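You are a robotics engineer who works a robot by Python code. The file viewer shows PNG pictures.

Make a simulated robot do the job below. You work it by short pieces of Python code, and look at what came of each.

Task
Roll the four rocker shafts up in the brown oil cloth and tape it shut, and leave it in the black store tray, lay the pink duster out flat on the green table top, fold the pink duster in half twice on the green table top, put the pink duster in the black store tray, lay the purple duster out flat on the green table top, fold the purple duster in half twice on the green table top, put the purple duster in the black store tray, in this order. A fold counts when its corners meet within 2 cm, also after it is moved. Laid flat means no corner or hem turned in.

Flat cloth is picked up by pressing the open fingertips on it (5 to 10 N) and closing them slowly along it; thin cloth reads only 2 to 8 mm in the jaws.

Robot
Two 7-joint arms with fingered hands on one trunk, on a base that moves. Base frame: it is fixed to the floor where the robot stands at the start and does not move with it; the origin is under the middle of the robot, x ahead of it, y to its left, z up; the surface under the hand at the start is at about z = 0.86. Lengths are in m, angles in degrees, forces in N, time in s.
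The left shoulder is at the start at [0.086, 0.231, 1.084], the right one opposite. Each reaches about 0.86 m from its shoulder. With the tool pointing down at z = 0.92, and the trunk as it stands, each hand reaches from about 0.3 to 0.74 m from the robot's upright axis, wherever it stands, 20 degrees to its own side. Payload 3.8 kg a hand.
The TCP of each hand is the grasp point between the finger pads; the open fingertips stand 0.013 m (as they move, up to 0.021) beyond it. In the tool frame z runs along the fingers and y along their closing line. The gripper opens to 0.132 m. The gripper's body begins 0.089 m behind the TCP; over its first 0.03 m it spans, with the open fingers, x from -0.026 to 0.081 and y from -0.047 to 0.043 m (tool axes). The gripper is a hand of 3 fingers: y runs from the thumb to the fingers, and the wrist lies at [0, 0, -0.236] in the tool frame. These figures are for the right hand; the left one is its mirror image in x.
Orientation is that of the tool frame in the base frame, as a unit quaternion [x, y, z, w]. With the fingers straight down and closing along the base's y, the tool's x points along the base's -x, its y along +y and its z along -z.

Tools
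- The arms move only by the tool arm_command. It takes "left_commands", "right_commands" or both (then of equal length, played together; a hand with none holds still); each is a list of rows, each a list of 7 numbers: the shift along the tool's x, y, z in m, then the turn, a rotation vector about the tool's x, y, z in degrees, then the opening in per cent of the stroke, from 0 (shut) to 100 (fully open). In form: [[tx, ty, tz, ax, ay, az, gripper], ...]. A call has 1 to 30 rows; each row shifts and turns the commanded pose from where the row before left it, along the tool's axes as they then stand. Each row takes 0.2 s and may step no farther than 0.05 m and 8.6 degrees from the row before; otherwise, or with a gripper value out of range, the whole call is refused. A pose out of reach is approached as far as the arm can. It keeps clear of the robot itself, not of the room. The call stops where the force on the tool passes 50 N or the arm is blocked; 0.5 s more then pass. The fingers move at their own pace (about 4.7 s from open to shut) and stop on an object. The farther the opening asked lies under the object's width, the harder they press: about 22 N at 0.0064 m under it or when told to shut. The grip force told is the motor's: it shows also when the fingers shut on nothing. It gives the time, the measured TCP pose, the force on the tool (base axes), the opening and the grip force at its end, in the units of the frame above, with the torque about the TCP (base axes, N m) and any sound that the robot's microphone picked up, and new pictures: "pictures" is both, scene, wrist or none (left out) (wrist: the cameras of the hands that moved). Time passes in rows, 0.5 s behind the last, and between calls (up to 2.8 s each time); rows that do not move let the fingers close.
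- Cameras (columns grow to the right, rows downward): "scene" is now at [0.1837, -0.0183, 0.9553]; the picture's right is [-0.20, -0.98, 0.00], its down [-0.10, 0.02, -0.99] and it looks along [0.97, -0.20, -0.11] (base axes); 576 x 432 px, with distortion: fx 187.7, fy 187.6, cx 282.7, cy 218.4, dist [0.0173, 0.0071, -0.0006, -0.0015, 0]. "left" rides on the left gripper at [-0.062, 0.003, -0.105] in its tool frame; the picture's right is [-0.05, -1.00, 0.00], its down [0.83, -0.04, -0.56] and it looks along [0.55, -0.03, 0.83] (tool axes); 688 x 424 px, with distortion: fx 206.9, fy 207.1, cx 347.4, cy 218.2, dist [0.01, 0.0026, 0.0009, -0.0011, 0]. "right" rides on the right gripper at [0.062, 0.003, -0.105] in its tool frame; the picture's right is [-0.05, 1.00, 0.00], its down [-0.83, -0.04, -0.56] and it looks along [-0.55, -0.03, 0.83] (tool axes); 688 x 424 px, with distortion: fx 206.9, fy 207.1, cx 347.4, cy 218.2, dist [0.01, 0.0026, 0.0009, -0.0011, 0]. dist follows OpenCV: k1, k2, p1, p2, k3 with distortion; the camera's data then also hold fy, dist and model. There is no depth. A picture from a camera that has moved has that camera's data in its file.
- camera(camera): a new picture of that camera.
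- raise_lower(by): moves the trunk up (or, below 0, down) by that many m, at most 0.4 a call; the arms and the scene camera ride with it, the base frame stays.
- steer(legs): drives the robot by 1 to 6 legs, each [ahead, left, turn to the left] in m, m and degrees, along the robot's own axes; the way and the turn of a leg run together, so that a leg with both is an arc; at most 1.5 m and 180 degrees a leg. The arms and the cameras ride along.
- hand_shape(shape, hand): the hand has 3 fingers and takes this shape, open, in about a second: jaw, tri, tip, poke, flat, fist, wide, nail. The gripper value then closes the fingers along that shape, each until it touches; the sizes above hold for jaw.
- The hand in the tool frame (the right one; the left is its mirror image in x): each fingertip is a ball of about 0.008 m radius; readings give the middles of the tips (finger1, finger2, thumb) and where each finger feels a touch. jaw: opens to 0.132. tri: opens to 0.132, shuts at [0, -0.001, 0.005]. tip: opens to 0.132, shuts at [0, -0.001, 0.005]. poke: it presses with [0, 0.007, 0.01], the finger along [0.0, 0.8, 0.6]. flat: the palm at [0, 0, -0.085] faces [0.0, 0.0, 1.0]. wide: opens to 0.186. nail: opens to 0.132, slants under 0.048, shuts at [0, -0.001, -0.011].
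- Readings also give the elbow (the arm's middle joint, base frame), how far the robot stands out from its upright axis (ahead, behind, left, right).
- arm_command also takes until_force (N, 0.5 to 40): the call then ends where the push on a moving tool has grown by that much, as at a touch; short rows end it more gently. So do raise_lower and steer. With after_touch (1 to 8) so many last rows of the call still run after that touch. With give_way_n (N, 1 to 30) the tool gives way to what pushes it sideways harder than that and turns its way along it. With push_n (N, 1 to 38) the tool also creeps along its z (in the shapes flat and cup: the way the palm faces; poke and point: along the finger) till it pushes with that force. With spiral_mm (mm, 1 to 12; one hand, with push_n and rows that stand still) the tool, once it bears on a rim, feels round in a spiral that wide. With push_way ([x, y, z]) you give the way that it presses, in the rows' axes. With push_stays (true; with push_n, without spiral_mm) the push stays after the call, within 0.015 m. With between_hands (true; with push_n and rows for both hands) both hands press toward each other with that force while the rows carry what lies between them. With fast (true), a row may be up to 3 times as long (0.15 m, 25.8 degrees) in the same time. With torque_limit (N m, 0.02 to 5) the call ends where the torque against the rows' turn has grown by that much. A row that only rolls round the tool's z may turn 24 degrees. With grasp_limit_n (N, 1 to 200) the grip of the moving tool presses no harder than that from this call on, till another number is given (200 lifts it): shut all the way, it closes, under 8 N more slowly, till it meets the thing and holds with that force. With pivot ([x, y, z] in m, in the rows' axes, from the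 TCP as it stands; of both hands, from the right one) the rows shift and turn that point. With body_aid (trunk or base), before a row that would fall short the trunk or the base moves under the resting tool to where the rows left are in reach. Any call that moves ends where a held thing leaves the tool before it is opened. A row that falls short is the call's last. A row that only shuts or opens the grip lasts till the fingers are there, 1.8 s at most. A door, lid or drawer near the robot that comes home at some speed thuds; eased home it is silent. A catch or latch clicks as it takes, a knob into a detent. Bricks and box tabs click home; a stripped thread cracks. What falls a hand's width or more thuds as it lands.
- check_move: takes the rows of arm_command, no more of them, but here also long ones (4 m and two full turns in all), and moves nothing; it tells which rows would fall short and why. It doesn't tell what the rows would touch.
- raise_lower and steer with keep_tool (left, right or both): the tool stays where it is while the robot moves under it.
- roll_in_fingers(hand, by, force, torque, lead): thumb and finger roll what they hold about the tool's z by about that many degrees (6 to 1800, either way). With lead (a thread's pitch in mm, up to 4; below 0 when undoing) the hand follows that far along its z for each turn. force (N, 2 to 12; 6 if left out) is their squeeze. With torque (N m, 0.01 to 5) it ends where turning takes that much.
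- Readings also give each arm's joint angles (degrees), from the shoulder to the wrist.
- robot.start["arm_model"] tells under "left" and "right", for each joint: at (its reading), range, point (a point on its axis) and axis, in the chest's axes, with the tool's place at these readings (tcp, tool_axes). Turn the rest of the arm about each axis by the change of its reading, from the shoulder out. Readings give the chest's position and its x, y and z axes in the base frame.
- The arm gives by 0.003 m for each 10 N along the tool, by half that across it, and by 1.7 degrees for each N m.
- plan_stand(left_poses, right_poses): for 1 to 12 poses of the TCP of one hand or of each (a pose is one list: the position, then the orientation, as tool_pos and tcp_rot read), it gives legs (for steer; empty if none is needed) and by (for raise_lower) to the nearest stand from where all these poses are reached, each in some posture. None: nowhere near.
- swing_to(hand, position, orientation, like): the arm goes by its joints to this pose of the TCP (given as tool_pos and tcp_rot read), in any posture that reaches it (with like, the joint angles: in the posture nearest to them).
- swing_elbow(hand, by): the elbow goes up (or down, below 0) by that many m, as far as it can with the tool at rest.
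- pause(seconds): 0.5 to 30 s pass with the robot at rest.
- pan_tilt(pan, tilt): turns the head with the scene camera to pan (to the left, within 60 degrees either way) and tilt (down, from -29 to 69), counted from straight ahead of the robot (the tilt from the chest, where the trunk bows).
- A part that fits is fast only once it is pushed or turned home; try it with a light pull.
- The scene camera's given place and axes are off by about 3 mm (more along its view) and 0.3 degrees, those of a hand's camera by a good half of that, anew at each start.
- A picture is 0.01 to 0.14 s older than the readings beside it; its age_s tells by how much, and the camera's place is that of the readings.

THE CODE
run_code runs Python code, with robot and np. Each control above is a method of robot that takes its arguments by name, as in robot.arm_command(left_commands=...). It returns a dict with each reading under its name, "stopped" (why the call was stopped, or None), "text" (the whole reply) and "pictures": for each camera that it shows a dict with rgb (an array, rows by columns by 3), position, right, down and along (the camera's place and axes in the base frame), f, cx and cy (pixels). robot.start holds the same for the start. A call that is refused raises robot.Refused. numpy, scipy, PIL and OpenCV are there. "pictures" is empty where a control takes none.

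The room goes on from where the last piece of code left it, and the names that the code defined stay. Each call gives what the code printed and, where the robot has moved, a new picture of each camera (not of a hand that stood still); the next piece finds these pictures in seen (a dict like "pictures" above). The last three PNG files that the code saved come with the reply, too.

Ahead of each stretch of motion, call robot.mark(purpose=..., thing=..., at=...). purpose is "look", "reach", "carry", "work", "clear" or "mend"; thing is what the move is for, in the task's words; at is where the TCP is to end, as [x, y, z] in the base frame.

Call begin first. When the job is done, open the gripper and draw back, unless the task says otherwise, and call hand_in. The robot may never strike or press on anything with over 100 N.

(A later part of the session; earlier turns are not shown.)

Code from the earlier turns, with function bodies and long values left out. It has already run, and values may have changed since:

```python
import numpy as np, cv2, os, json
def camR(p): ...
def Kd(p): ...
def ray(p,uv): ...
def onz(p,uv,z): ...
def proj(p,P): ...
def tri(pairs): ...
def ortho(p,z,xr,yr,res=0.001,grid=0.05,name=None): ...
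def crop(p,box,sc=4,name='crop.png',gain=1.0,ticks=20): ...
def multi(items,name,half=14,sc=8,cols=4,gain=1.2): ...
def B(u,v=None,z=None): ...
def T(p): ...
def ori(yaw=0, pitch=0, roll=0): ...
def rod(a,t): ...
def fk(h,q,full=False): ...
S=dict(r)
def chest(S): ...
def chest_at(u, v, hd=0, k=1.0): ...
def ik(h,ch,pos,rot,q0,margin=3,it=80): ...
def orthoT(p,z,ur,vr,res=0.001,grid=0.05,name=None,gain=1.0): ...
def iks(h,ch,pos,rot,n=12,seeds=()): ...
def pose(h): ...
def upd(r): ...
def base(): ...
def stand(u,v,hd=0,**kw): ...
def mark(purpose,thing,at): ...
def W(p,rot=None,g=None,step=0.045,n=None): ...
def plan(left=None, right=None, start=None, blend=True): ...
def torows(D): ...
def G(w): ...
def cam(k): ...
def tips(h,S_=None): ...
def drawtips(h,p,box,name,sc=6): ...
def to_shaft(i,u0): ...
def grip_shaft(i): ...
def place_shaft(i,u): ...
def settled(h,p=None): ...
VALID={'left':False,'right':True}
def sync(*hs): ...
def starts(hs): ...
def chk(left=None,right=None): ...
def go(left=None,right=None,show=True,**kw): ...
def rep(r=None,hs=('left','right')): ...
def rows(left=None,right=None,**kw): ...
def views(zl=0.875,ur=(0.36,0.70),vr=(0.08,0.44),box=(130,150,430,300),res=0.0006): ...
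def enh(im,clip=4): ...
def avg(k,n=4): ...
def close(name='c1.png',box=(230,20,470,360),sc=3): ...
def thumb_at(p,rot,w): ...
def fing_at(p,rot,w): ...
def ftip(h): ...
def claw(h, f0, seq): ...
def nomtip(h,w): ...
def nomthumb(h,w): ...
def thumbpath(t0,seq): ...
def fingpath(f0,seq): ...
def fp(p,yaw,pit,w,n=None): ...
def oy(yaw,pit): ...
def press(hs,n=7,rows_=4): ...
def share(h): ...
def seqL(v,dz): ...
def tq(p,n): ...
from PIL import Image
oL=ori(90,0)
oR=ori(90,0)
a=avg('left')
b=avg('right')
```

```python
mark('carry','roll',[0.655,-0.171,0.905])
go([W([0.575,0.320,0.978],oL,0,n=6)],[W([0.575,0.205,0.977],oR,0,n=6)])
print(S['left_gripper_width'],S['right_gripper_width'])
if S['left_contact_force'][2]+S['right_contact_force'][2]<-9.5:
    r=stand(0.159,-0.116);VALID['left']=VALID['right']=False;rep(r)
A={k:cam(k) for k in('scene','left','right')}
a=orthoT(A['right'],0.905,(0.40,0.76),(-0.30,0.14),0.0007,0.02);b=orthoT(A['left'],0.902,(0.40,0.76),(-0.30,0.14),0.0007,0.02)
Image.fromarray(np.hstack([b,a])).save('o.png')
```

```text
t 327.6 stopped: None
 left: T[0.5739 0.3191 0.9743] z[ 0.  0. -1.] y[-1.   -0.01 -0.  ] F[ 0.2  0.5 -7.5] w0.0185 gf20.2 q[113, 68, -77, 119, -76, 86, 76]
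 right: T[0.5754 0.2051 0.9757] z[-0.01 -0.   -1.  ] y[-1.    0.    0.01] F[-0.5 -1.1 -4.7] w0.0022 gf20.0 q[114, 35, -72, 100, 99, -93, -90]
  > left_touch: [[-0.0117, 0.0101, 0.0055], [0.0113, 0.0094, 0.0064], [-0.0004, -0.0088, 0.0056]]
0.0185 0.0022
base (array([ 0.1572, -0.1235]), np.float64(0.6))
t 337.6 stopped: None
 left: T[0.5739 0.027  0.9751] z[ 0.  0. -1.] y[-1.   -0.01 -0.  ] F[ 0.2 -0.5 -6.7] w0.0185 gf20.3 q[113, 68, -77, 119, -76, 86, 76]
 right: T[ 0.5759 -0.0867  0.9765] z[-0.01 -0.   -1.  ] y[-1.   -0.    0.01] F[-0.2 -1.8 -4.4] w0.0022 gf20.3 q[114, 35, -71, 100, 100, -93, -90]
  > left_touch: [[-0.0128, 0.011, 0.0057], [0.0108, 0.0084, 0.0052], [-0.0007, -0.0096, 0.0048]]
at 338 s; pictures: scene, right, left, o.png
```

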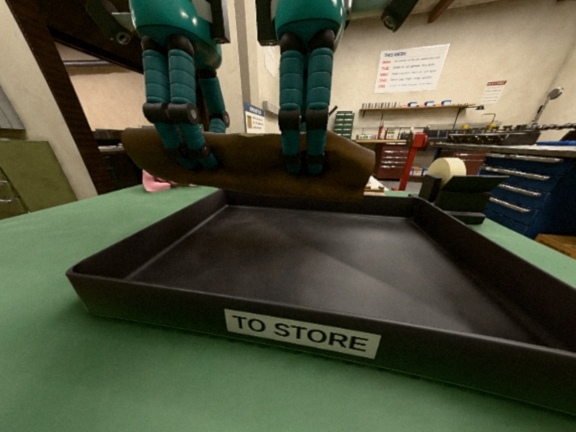

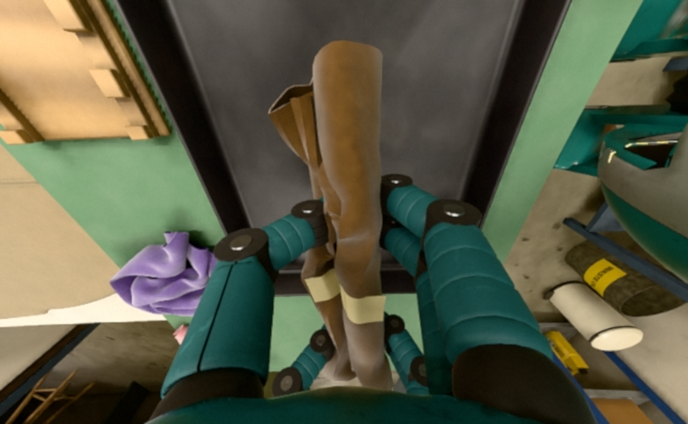

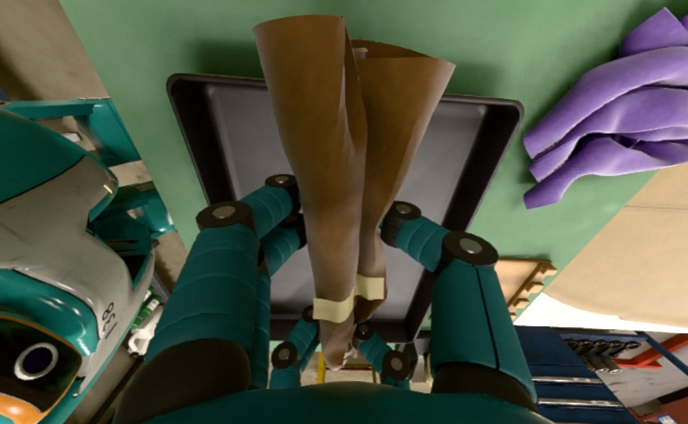

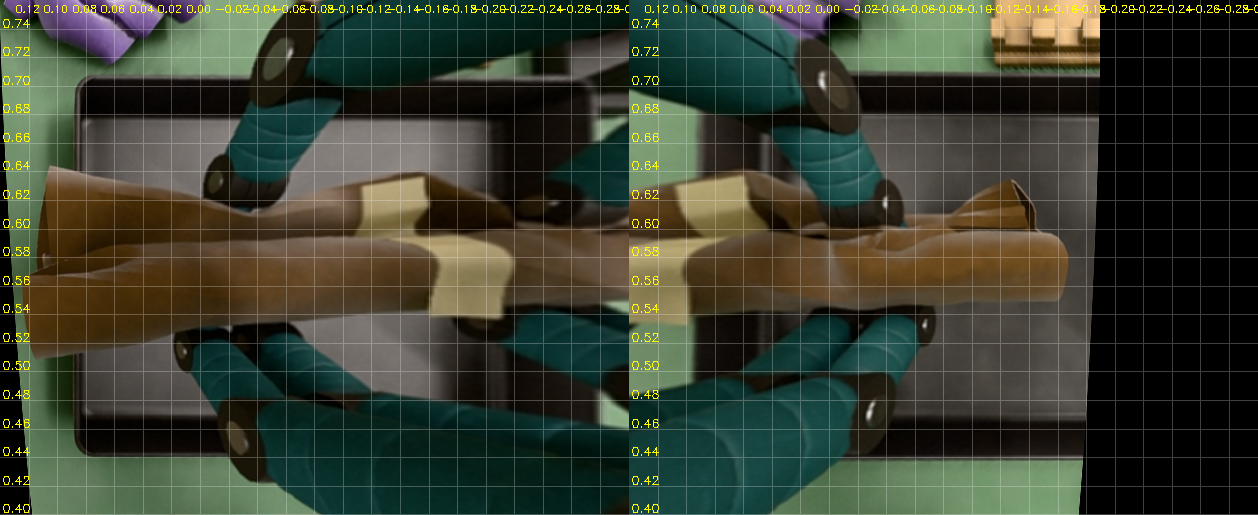

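```python
sync()
oL=pose('left')[1];oR=pose('right')[1]
Lp=[W([0.625,-0.050,0.968],oL,0,n=6),W([0.652,-0.054,0.935],oL,0,n=4),W([0.652,-0.054,0.912],oL,0,n=3),W([0.652,-0.054,0.897],oL,0,n=4)]
Rp=[W([0.627,-0.1637,0.968],oR,0,n=6),W([0.654,-0.1677,0.935],oR,0,n=4),W([0.654,-0.1677,0.913],oR,0,n=3),W([0.654,-0.1677,0.901],oR,0,n=4)]
if chk(Lp,Rp):
    mark('carry','roll',[0.654,-0.168,0.90])
    go(Lp,Rp)
    A=views(zl=0.885,ur=(0.42,0.76),vr=(-0.28,0.10),box=(200,140,470,280),res=0.0006)
```

```text
17 ['every row is in reach']
t 342.7 stopped: None
 left: T[ 0.651  -0.0512  0.8964] z[ 0.  0. -1.] y[-1.   -0.01 -0.  ] F[ 0.1  1.2 -6.8] w0.0185 gf20.2 q[108, 47, -82, 97, -85, 82, 73]
 right: T[ 0.654  -0.1654  0.9023] z[-0. -0. -1.] y[-1. -0.  0.] F[-0.8 -1.2 -0.6] w0.0022 gf20.4 q[104, 44, -75, 94, 92, -88, -107]
  > left_touch: [[-0.0119, 0.0109, 0.0068], [0.0111, 0.0092, 0.006], [0.0012, -0.0085, 0.0054]]
at 343 s; pictures: scene, right, left, o.png, c3.png
```

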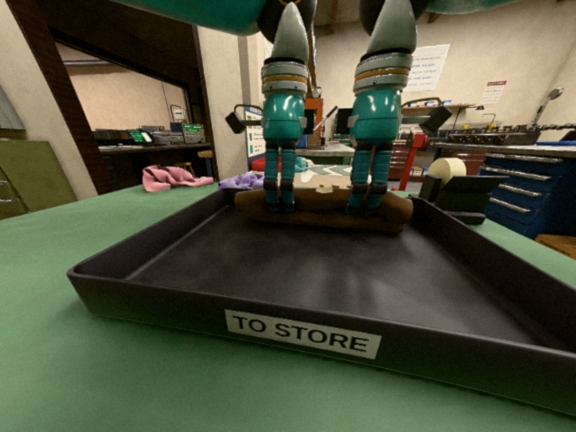

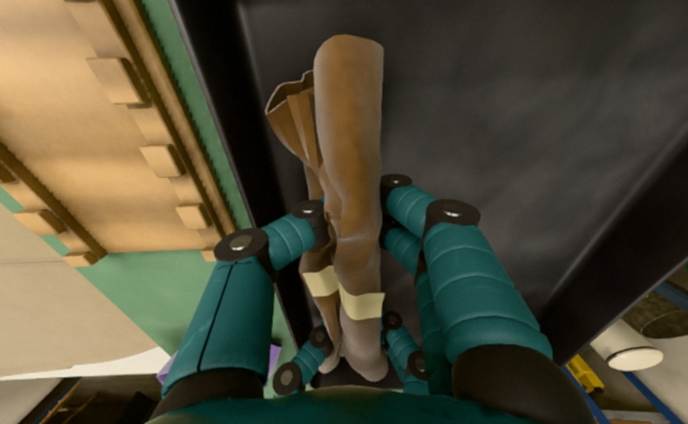

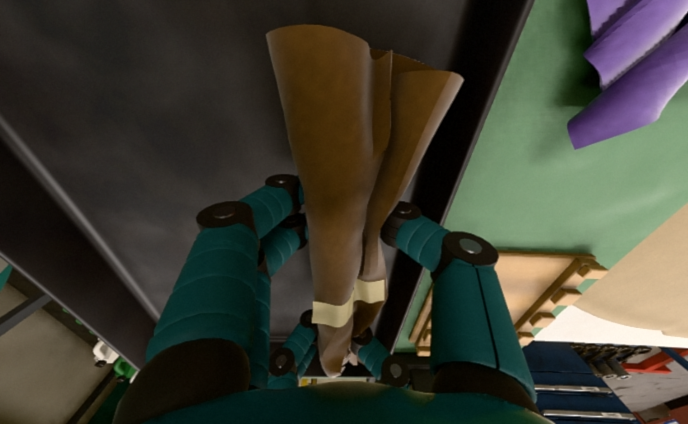

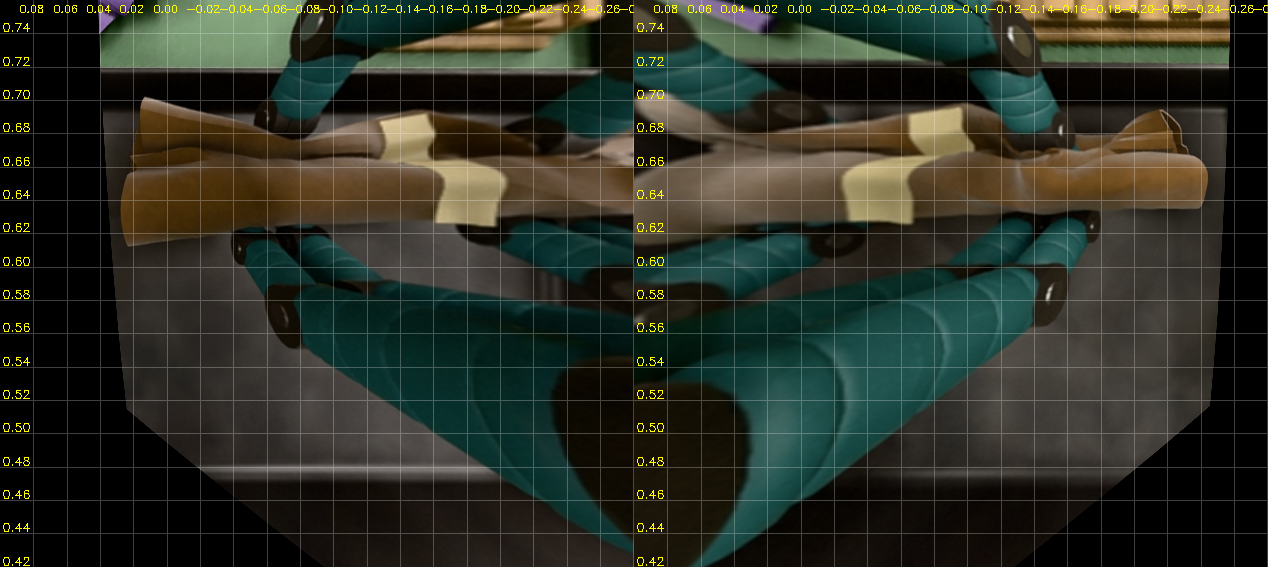

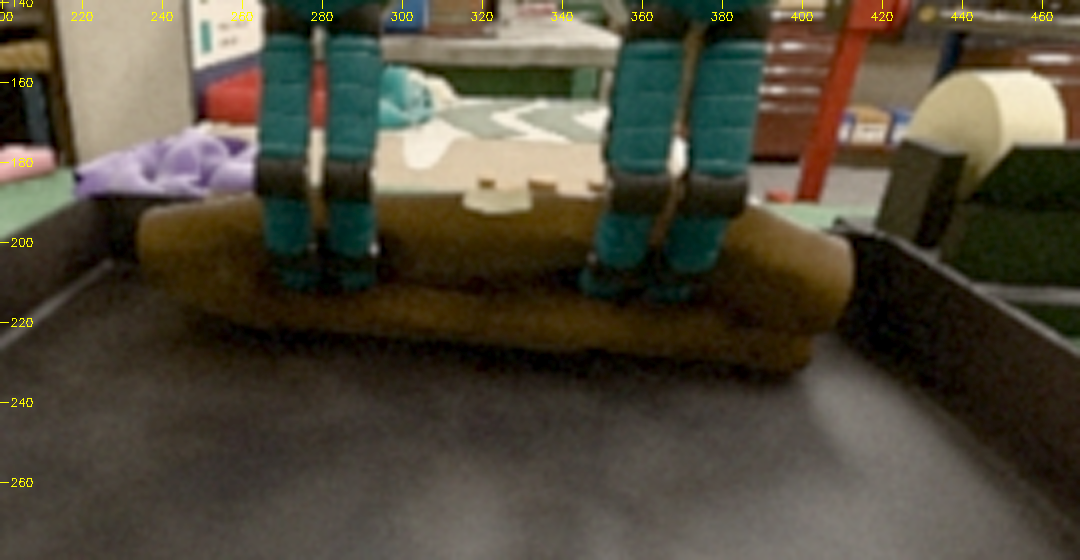

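```python
go([W([0.652,-0.054,0.886],oL,0,n=4),W(None,oL,0,n=1)],[W([0.654,-0.1677,0.899],oR,0,n=4),W(None,oR,0,n=1)])
A=views(zl=0.885,ur=(0.42,0.76),vr=(-0.28,0.10),box=(200,140,470,280),res=0.0006)
```

```text
t 343.8 stopped: None
 left: T[ 0.6506 -0.0517  0.8919] z[ 0.01 -0.   -1.  ] y[-1.   -0.01 -0.01] F[-0.9  1.1  5.6] w0.0189 gf19.9 q[107, 47, -82, 97, -86, 82, 73]
 right: T[ 0.653  -0.1651  0.9003] z[-0. -0. -1.] y[-1. -0.  0.] F[-0.5 -1.  -0.6] w0.0022 gf19.8 q[104, 44, -75, 94, 91, -88, -107]
  > left_touch: [[-0.0117, 0.0111, 0.0059], [0.0104, 0.0086, 0.0051], [0.0007, -0.0085, 0.0049]]
at 344 s; pictures: scene, left, o.png, c3.png
```

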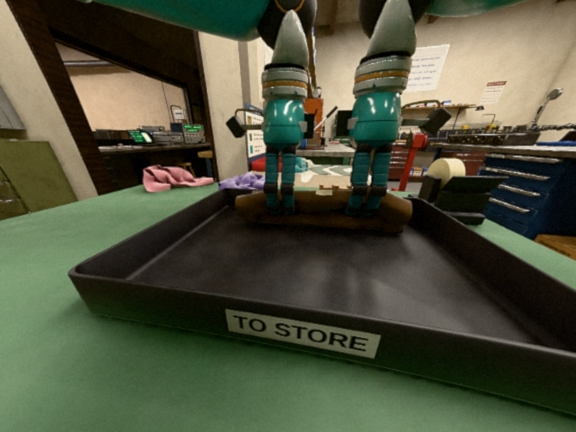

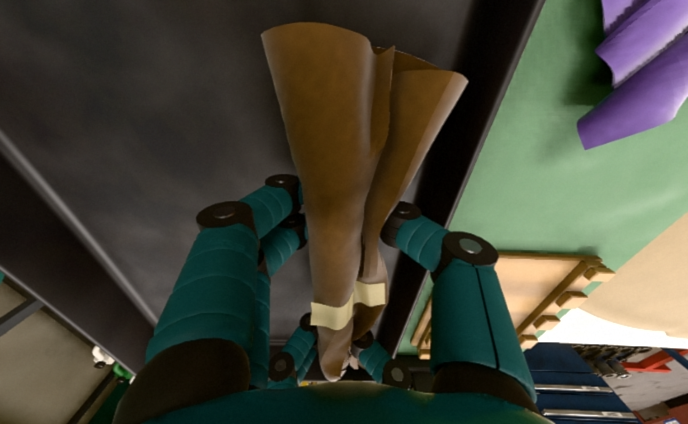

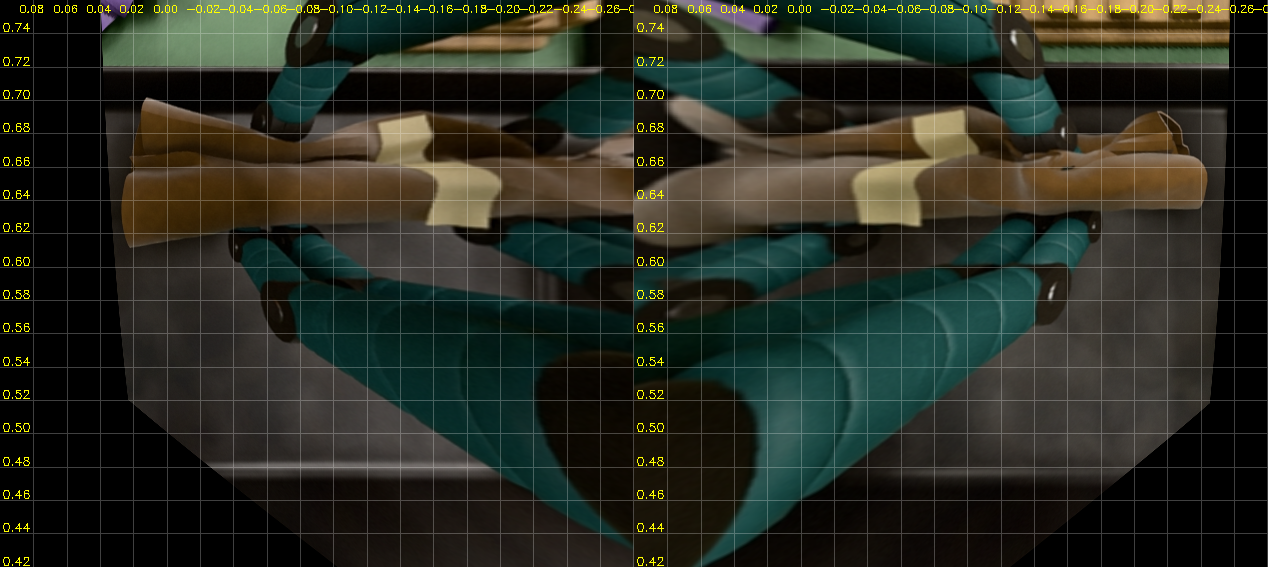

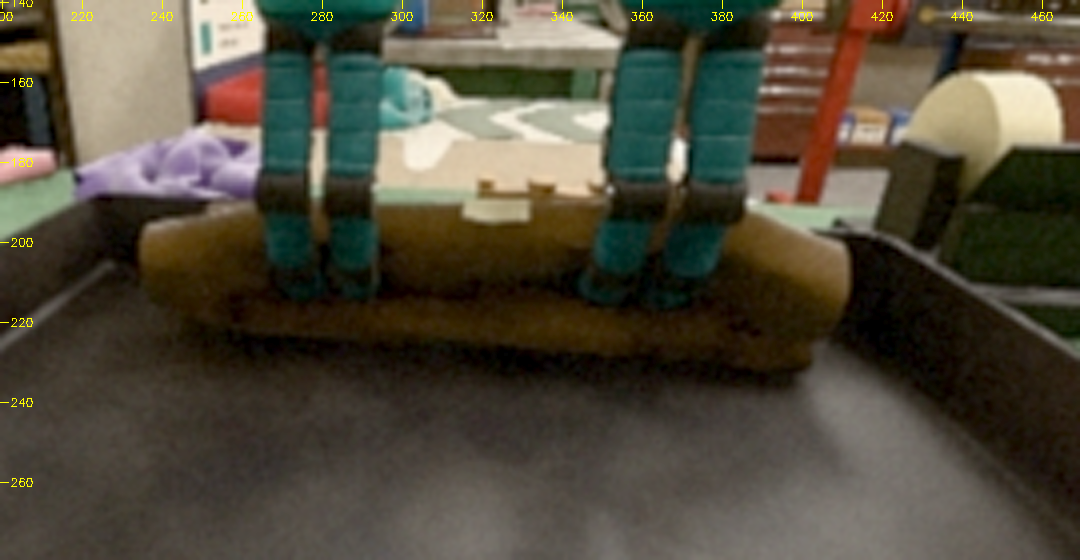

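```python
mark('clear','roll',[0.645,-0.168,0.97])
Lp=[W([0.650,-0.054,0.894],oL,G(0.032),n=4),W([0.648,-0.054,0.906],oL,G(0.05),n=3),W([0.648,-0.054,0.925],oL,G(0.07),n=3),W([0.645,-0.05,0.97],oL,G(0.07),n=2)]
Rp=[W([0.652,-0.1677,0.900],oR,G(0.032),n=4),W([0.650,-0.1677,0.909],oR,G(0.05),n=3),W([0.650,-0.1677,0.928],oR,G(0.07),n=3),W([0.645,-0.168,0.973],oR,G(0.07),n=2)]
go(Lp,Rp,grasp_limit_n=200)
A=views(zl=0.885,ur=(0.52,0.74),vr=(-0.28,0.10),box=(200,140,470,280),res=0.0005);close(box=(230,15,450,380),sc=3)
```

```text
t 346.7 stopped: None
 left: T[ 0.6435 -0.0473  0.9704] z[ 0.01  0.   -1.  ] y[-1.   -0.01 -0.01] F[ 0.1 -0.3  0.2] w0.0688 gf0.1 q[114, 50, -79, 98, -78, 88, 72]
 right: T[ 0.6438 -0.1656  0.9735] z[-0. -0. -1.] y[-1. -0.  0.] F[ 0.1 -0.6  0. ] w0.0692 gf0.1 q[110, 46, -71, 95, 98, -94, -106]
at 347 s; pictures: scene, right, left, o.png, c3.png, c1.png
```

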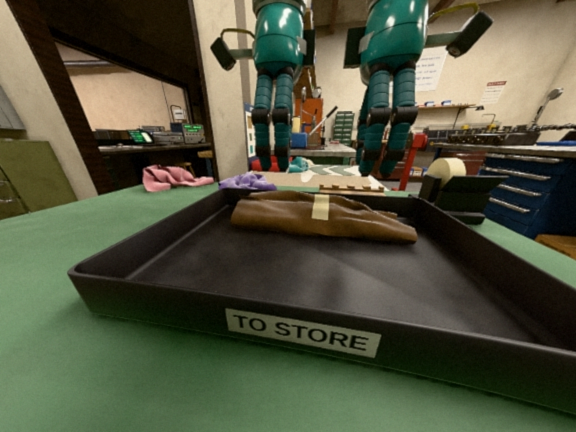

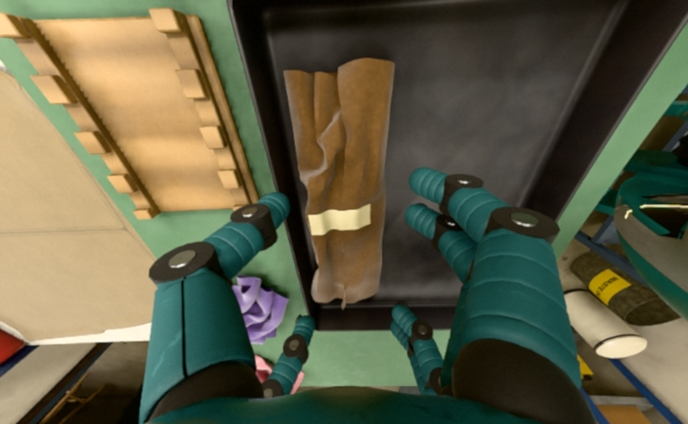

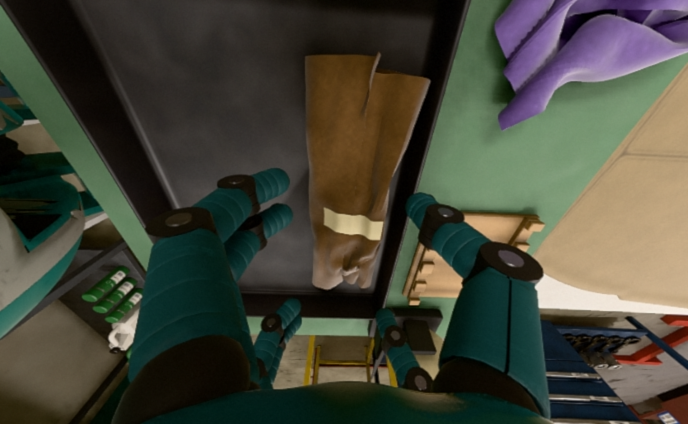

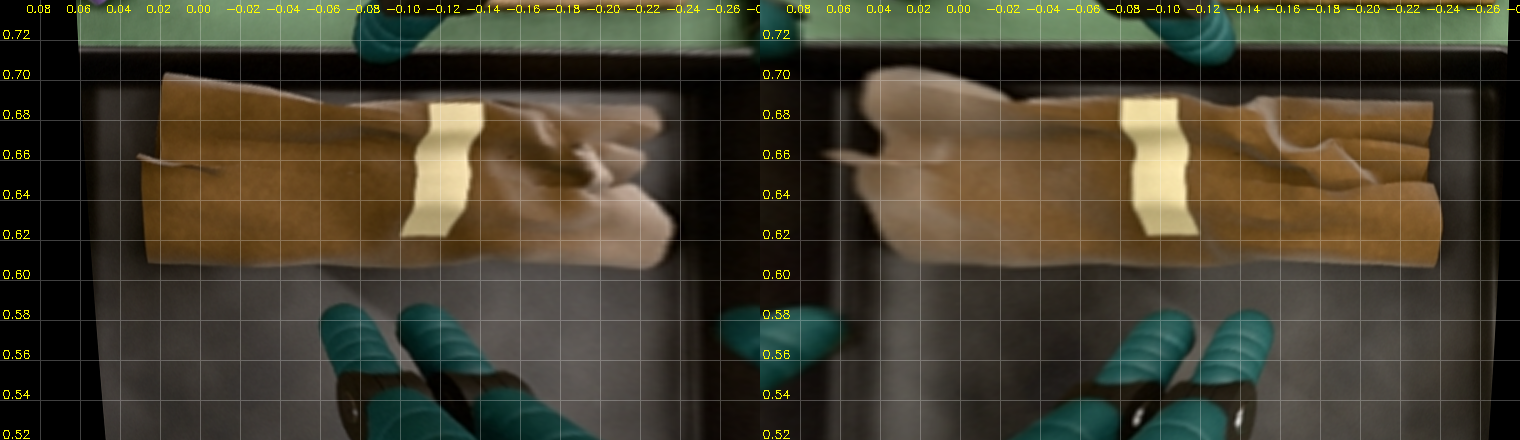

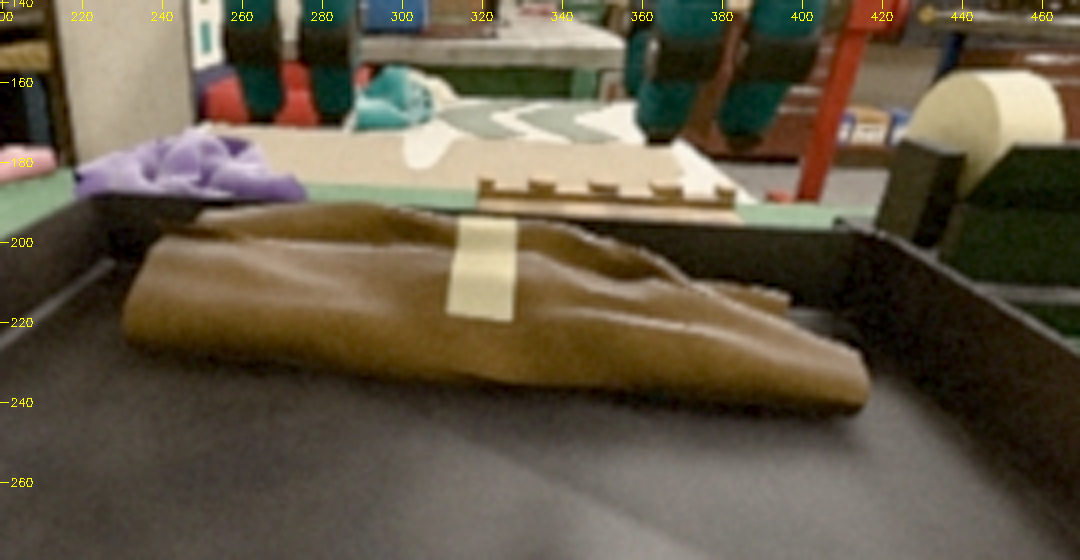

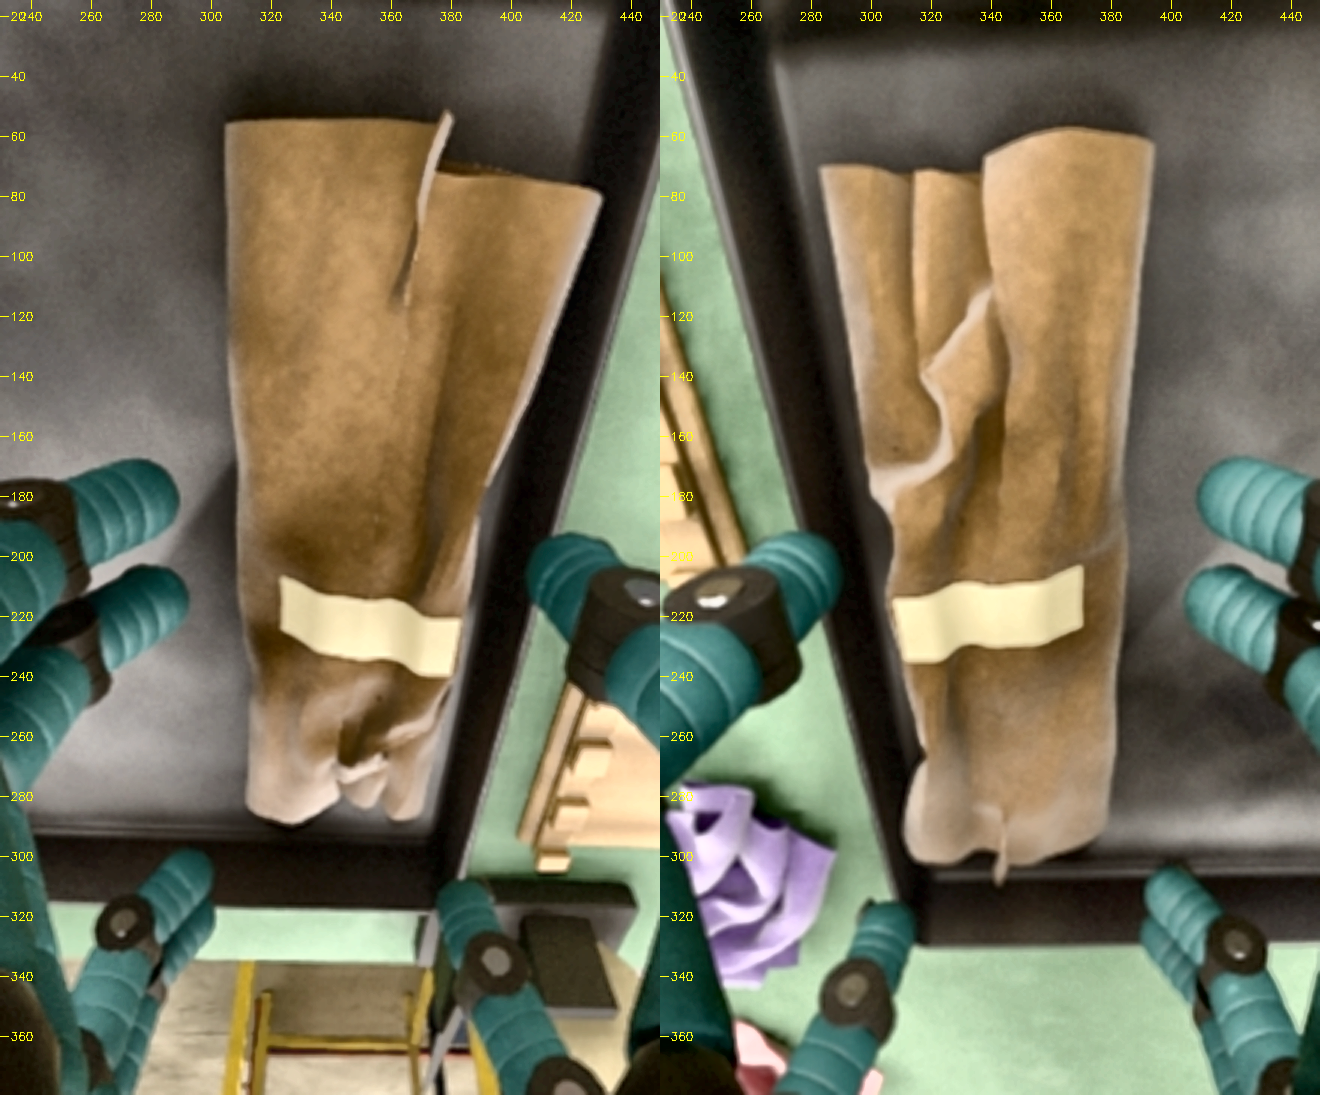

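```python
a=avg('left',6);b=avg('right',6);c=avg('scene',6)
Image.fromarray(np.hstack([enh(crop(a,(300,180,400,260),8,None,1.3,10),3),enh(crop(b,(295,180,395,260),8,None,1.3,10),3)])).save('c1.png')
Image.fromarray(enh(crop(c,(285,180,365,245),12,None,1.4,10),3)).save('c2.png')
for nm,l,r_ in [('near+',(323,206.5),(371,223.5)),('near-',(323,224),(371,203.5)),('far+',(383,221),(311,235.5)),('far-',(380,240),(307,214))]:
    X,e=tri([(a,l),(b,r_)]);print(nm,T(X).round(4),e)
```

```text
near+ [ 0.622  -0.0956  0.8914] [0.0002, 0.0002]
near- [ 0.6219 -0.1195  0.8889] [0.0, 0.0]
far+ [ 0.6837 -0.0973  0.9104] [0.0016, 0.0016]
far- [ 0.6845 -0.1225  0.9088] [0.0013, 0.0013]
at 347 s; pictures: c1.png, c2.png
```

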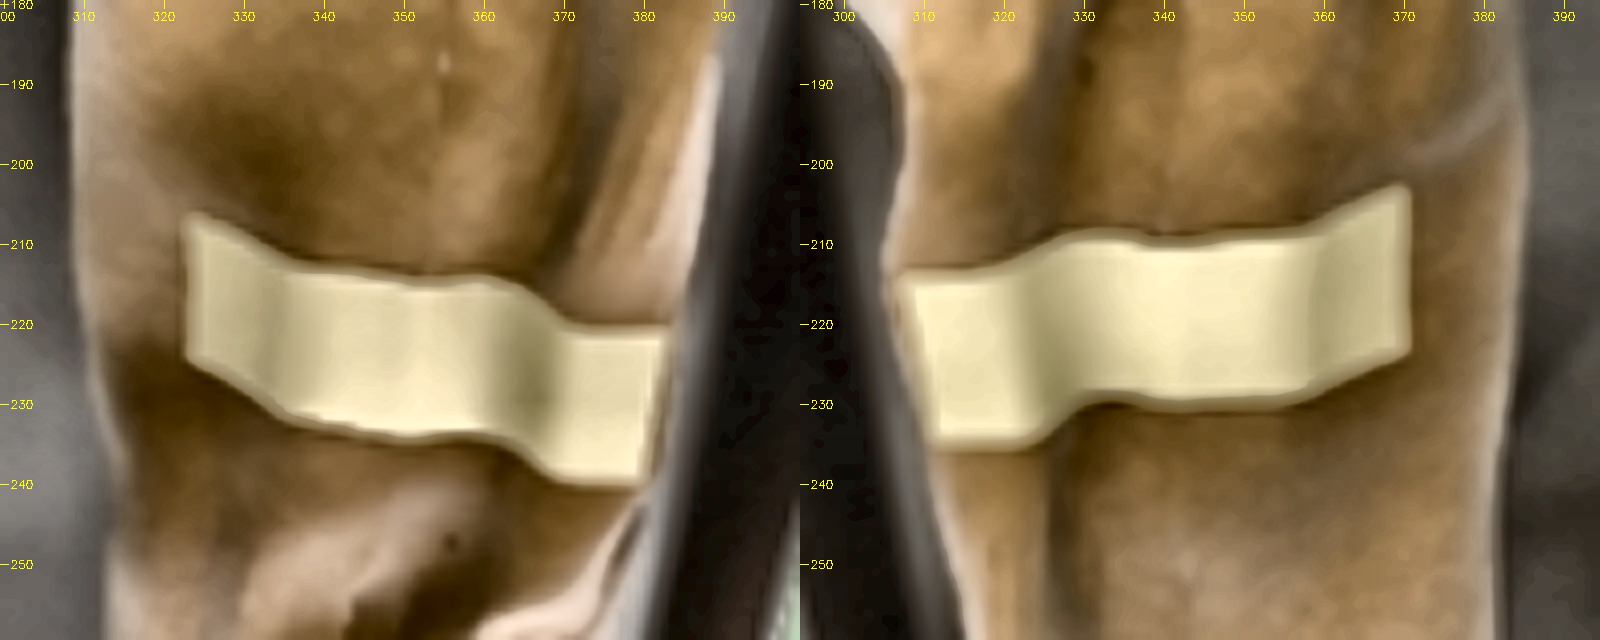

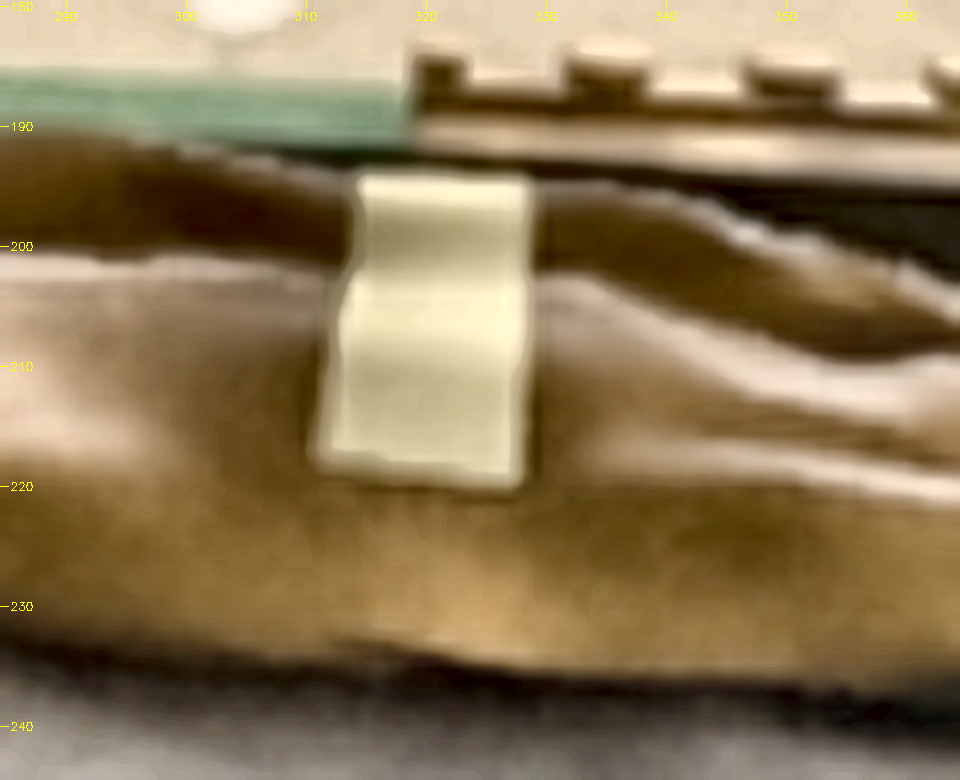

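```python
mark('reach','pink duster',[0.645,0.33,0.97])
r=stand(0.16,0.26);VALID['left']=VALID['right']=False;rep(r)
upd(robot.pan_tilt(pan=0,tilt=20))
a=avg('left',4);b=avg('right',4);c=avg('scene',4);D0=dict(left=a,right=b,scene=c)
Image.fromarray(np.hstack([orthoT(p,0.875,(0.70,0.96),(-0.04,0.46),0.0006,0.02) for p in(a,b)])).save('o.png')
uv=proj(c,B(0.84,0.25,0.88));print(uv)
crop(c,(int(uv[0])-80,int(uv[1])-30,int(uv[0])+110,int(uv[1])+30),8,'c2.png',1.2,10)
uv=proj(a,B(0.655,0.022,0.88));print(uv)
crop(a,(int(uv[0])-50,int(uv[1])-40,int(uv[0])+50,int(uv[1])+40),9,'c1.png',1.6,10)
```

```text
base (array([0.1633, 0.2127]), np.float64(1.1))
t 354.2 stopped: stopped in leg 1: the robot was blocked (the scanner: something stands in the base's way); the commanded pose is now the measured one
 left: T[0.6452 0.2913 0.9703] z[ 0.  0. -1.] y[-1.   -0.02 -0.  ] F[ 0.  -0.2  0.4] w0.0688 gf0.0 q[114, 50, -79, 98, -78, 88, 72]
 right: T[0.6474 0.1738 0.9731] z[-0. -0. -1.] y[-1.   -0.01  0.  ] F[ 0.2 -0.3  0.3] w0.0692 gf0.1 q[110, 46, -71, 95, 98, -94, -106]
  > stops so far: 1
[273.73707581 202.18004835]
[341.12657513 318.46027672]
at 355 s; pictures: scene, right, left, o.png, c2.png, c1.png
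```

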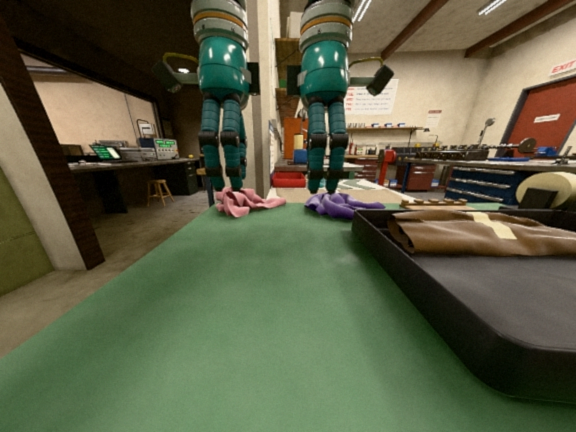

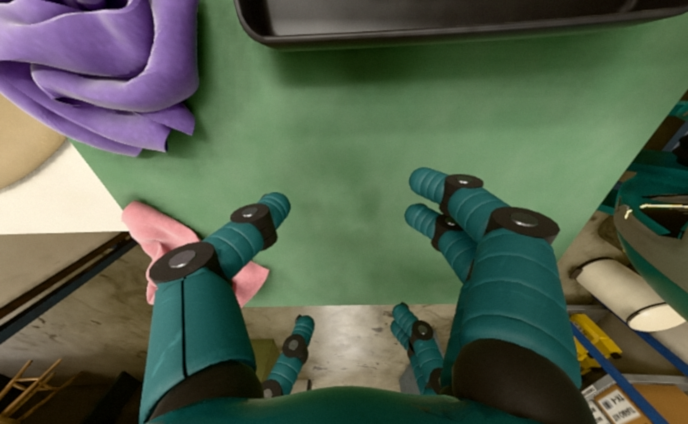

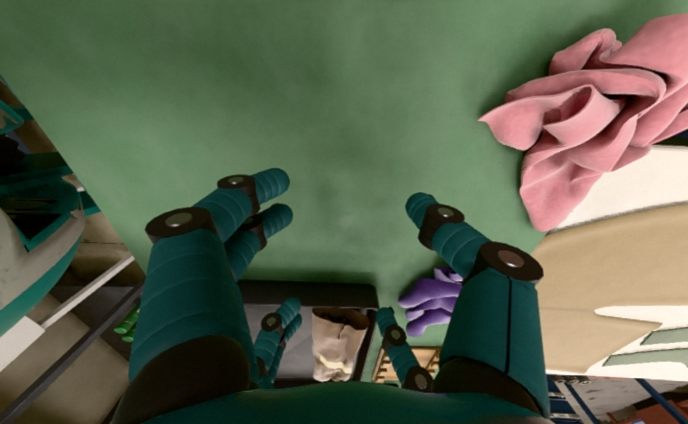

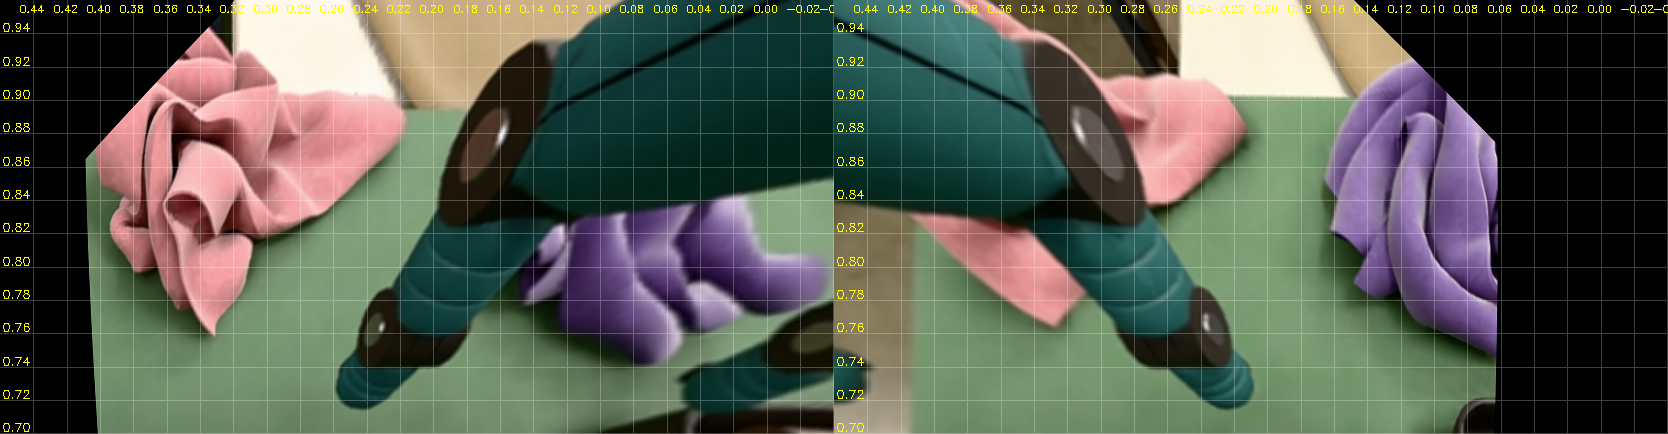

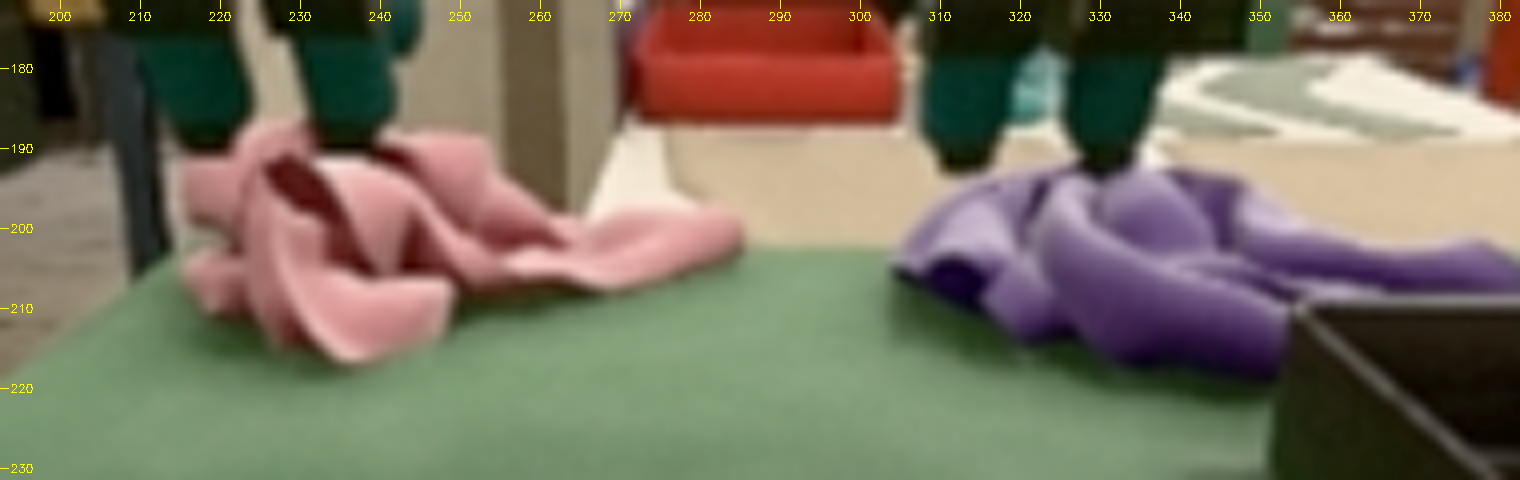

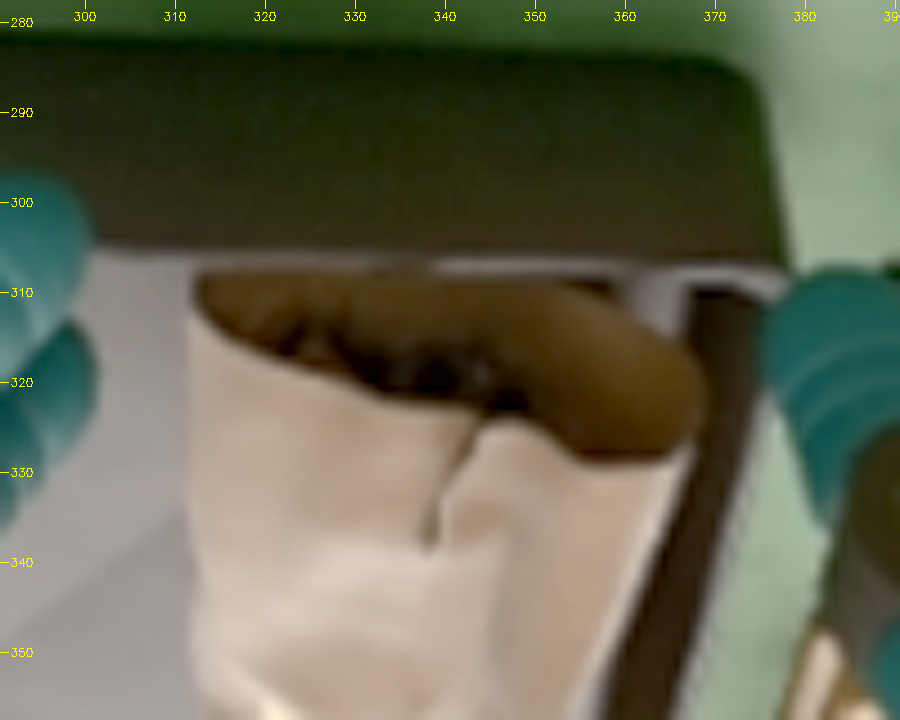

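```python
a=avg('left',8)
Image.fromarray(enh(crop(a,(470,5,688,240),5,None,1.0,20),2)).save('c1.png')
X,e=tri([(a,(479,120)),(c,(236.5,216.5))]);print(T(X).round(4),e)
X,e=tri([(a,(479,120)),(b,(269.5,270))]);print(T(X).round(4),e)
Image.fromarray(enh(crop(b,(100,180,300,320),6,None,1.0,20),2)).save('c2.png')
```

```text
[0.7655 0.3311 0.8657] [0.0006, 0.0006]
[0.7635 0.3311 0.8723] [0.0014, 0.0014]
at 355 s; pictures: c1.png, c2.png
```

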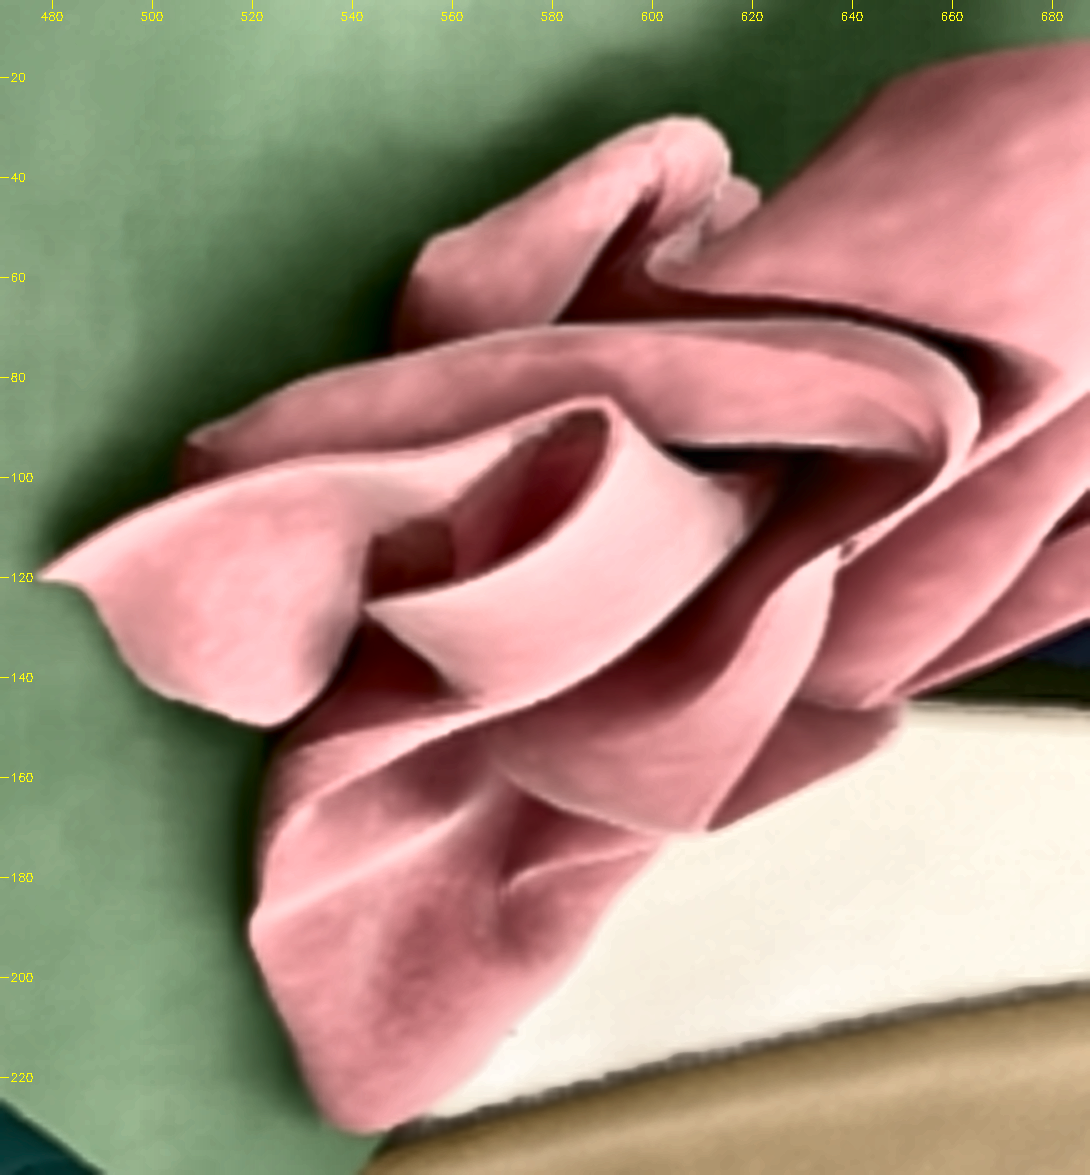

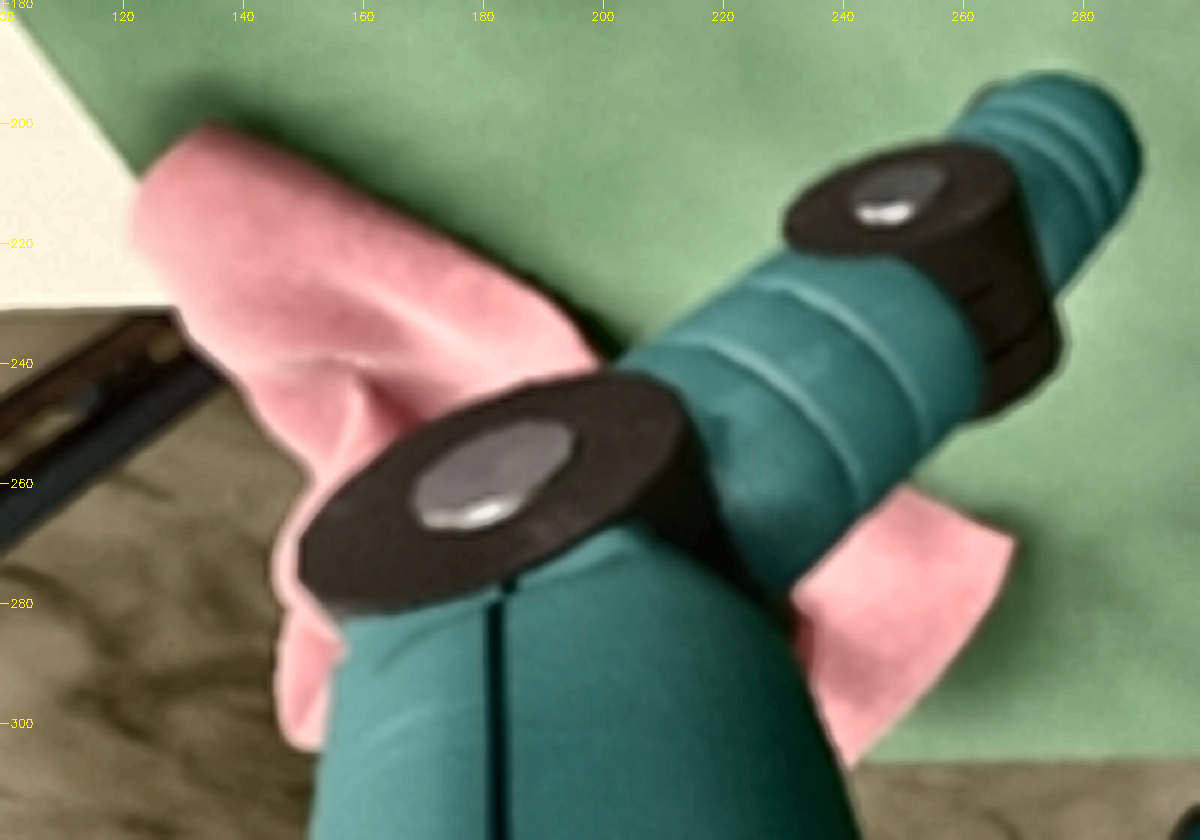

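```python
X,e=tri([(a,(543,126)),(c,(241,205.5))]);print(T(X).round(4),e)
X,e=tri([(a,(590,85)),(c,(226,191))]);print(T(X).round(4),e)
X,e=tri([(a,(522,149)),(c,(249,207))]);print(T(X).round(4),e)
sync()
Lp=[W([0.775,0.315,0.965],ori(90,8),G(0.05))]
if chk(Lp,None):
    mark('reach','pink duster',[0.775,0.315,0.965])
    go(Lp,None)
    a2=avg('left',6);Image.fromarray(enh(crop(a2,(290,10,560,260),4,None,1.0,20),2)).save('c1.png')
```

```text
[0.8165 0.3312 0.8775] [0.0007, 0.0007]
[0.7955 0.3595 0.9185] [0.0003, 0.0003]
[0.8111 0.3102 0.8752] [0.0005, 0.0005]
3 ['every row is in reach']
t 356.4 stopped: None
 left: T[0.7753 0.3148 0.9648] z[ 0.13 -0.   -0.99] y[-0.99  0.01 -0.13] F[-0.1 -0.3  0.5] w0.0466 gf0.0 q[113, 43, -80, 71, -86, 85, 52]
  > stops so far: 1
at 356 s; pictures: scene, left, c1.png
```

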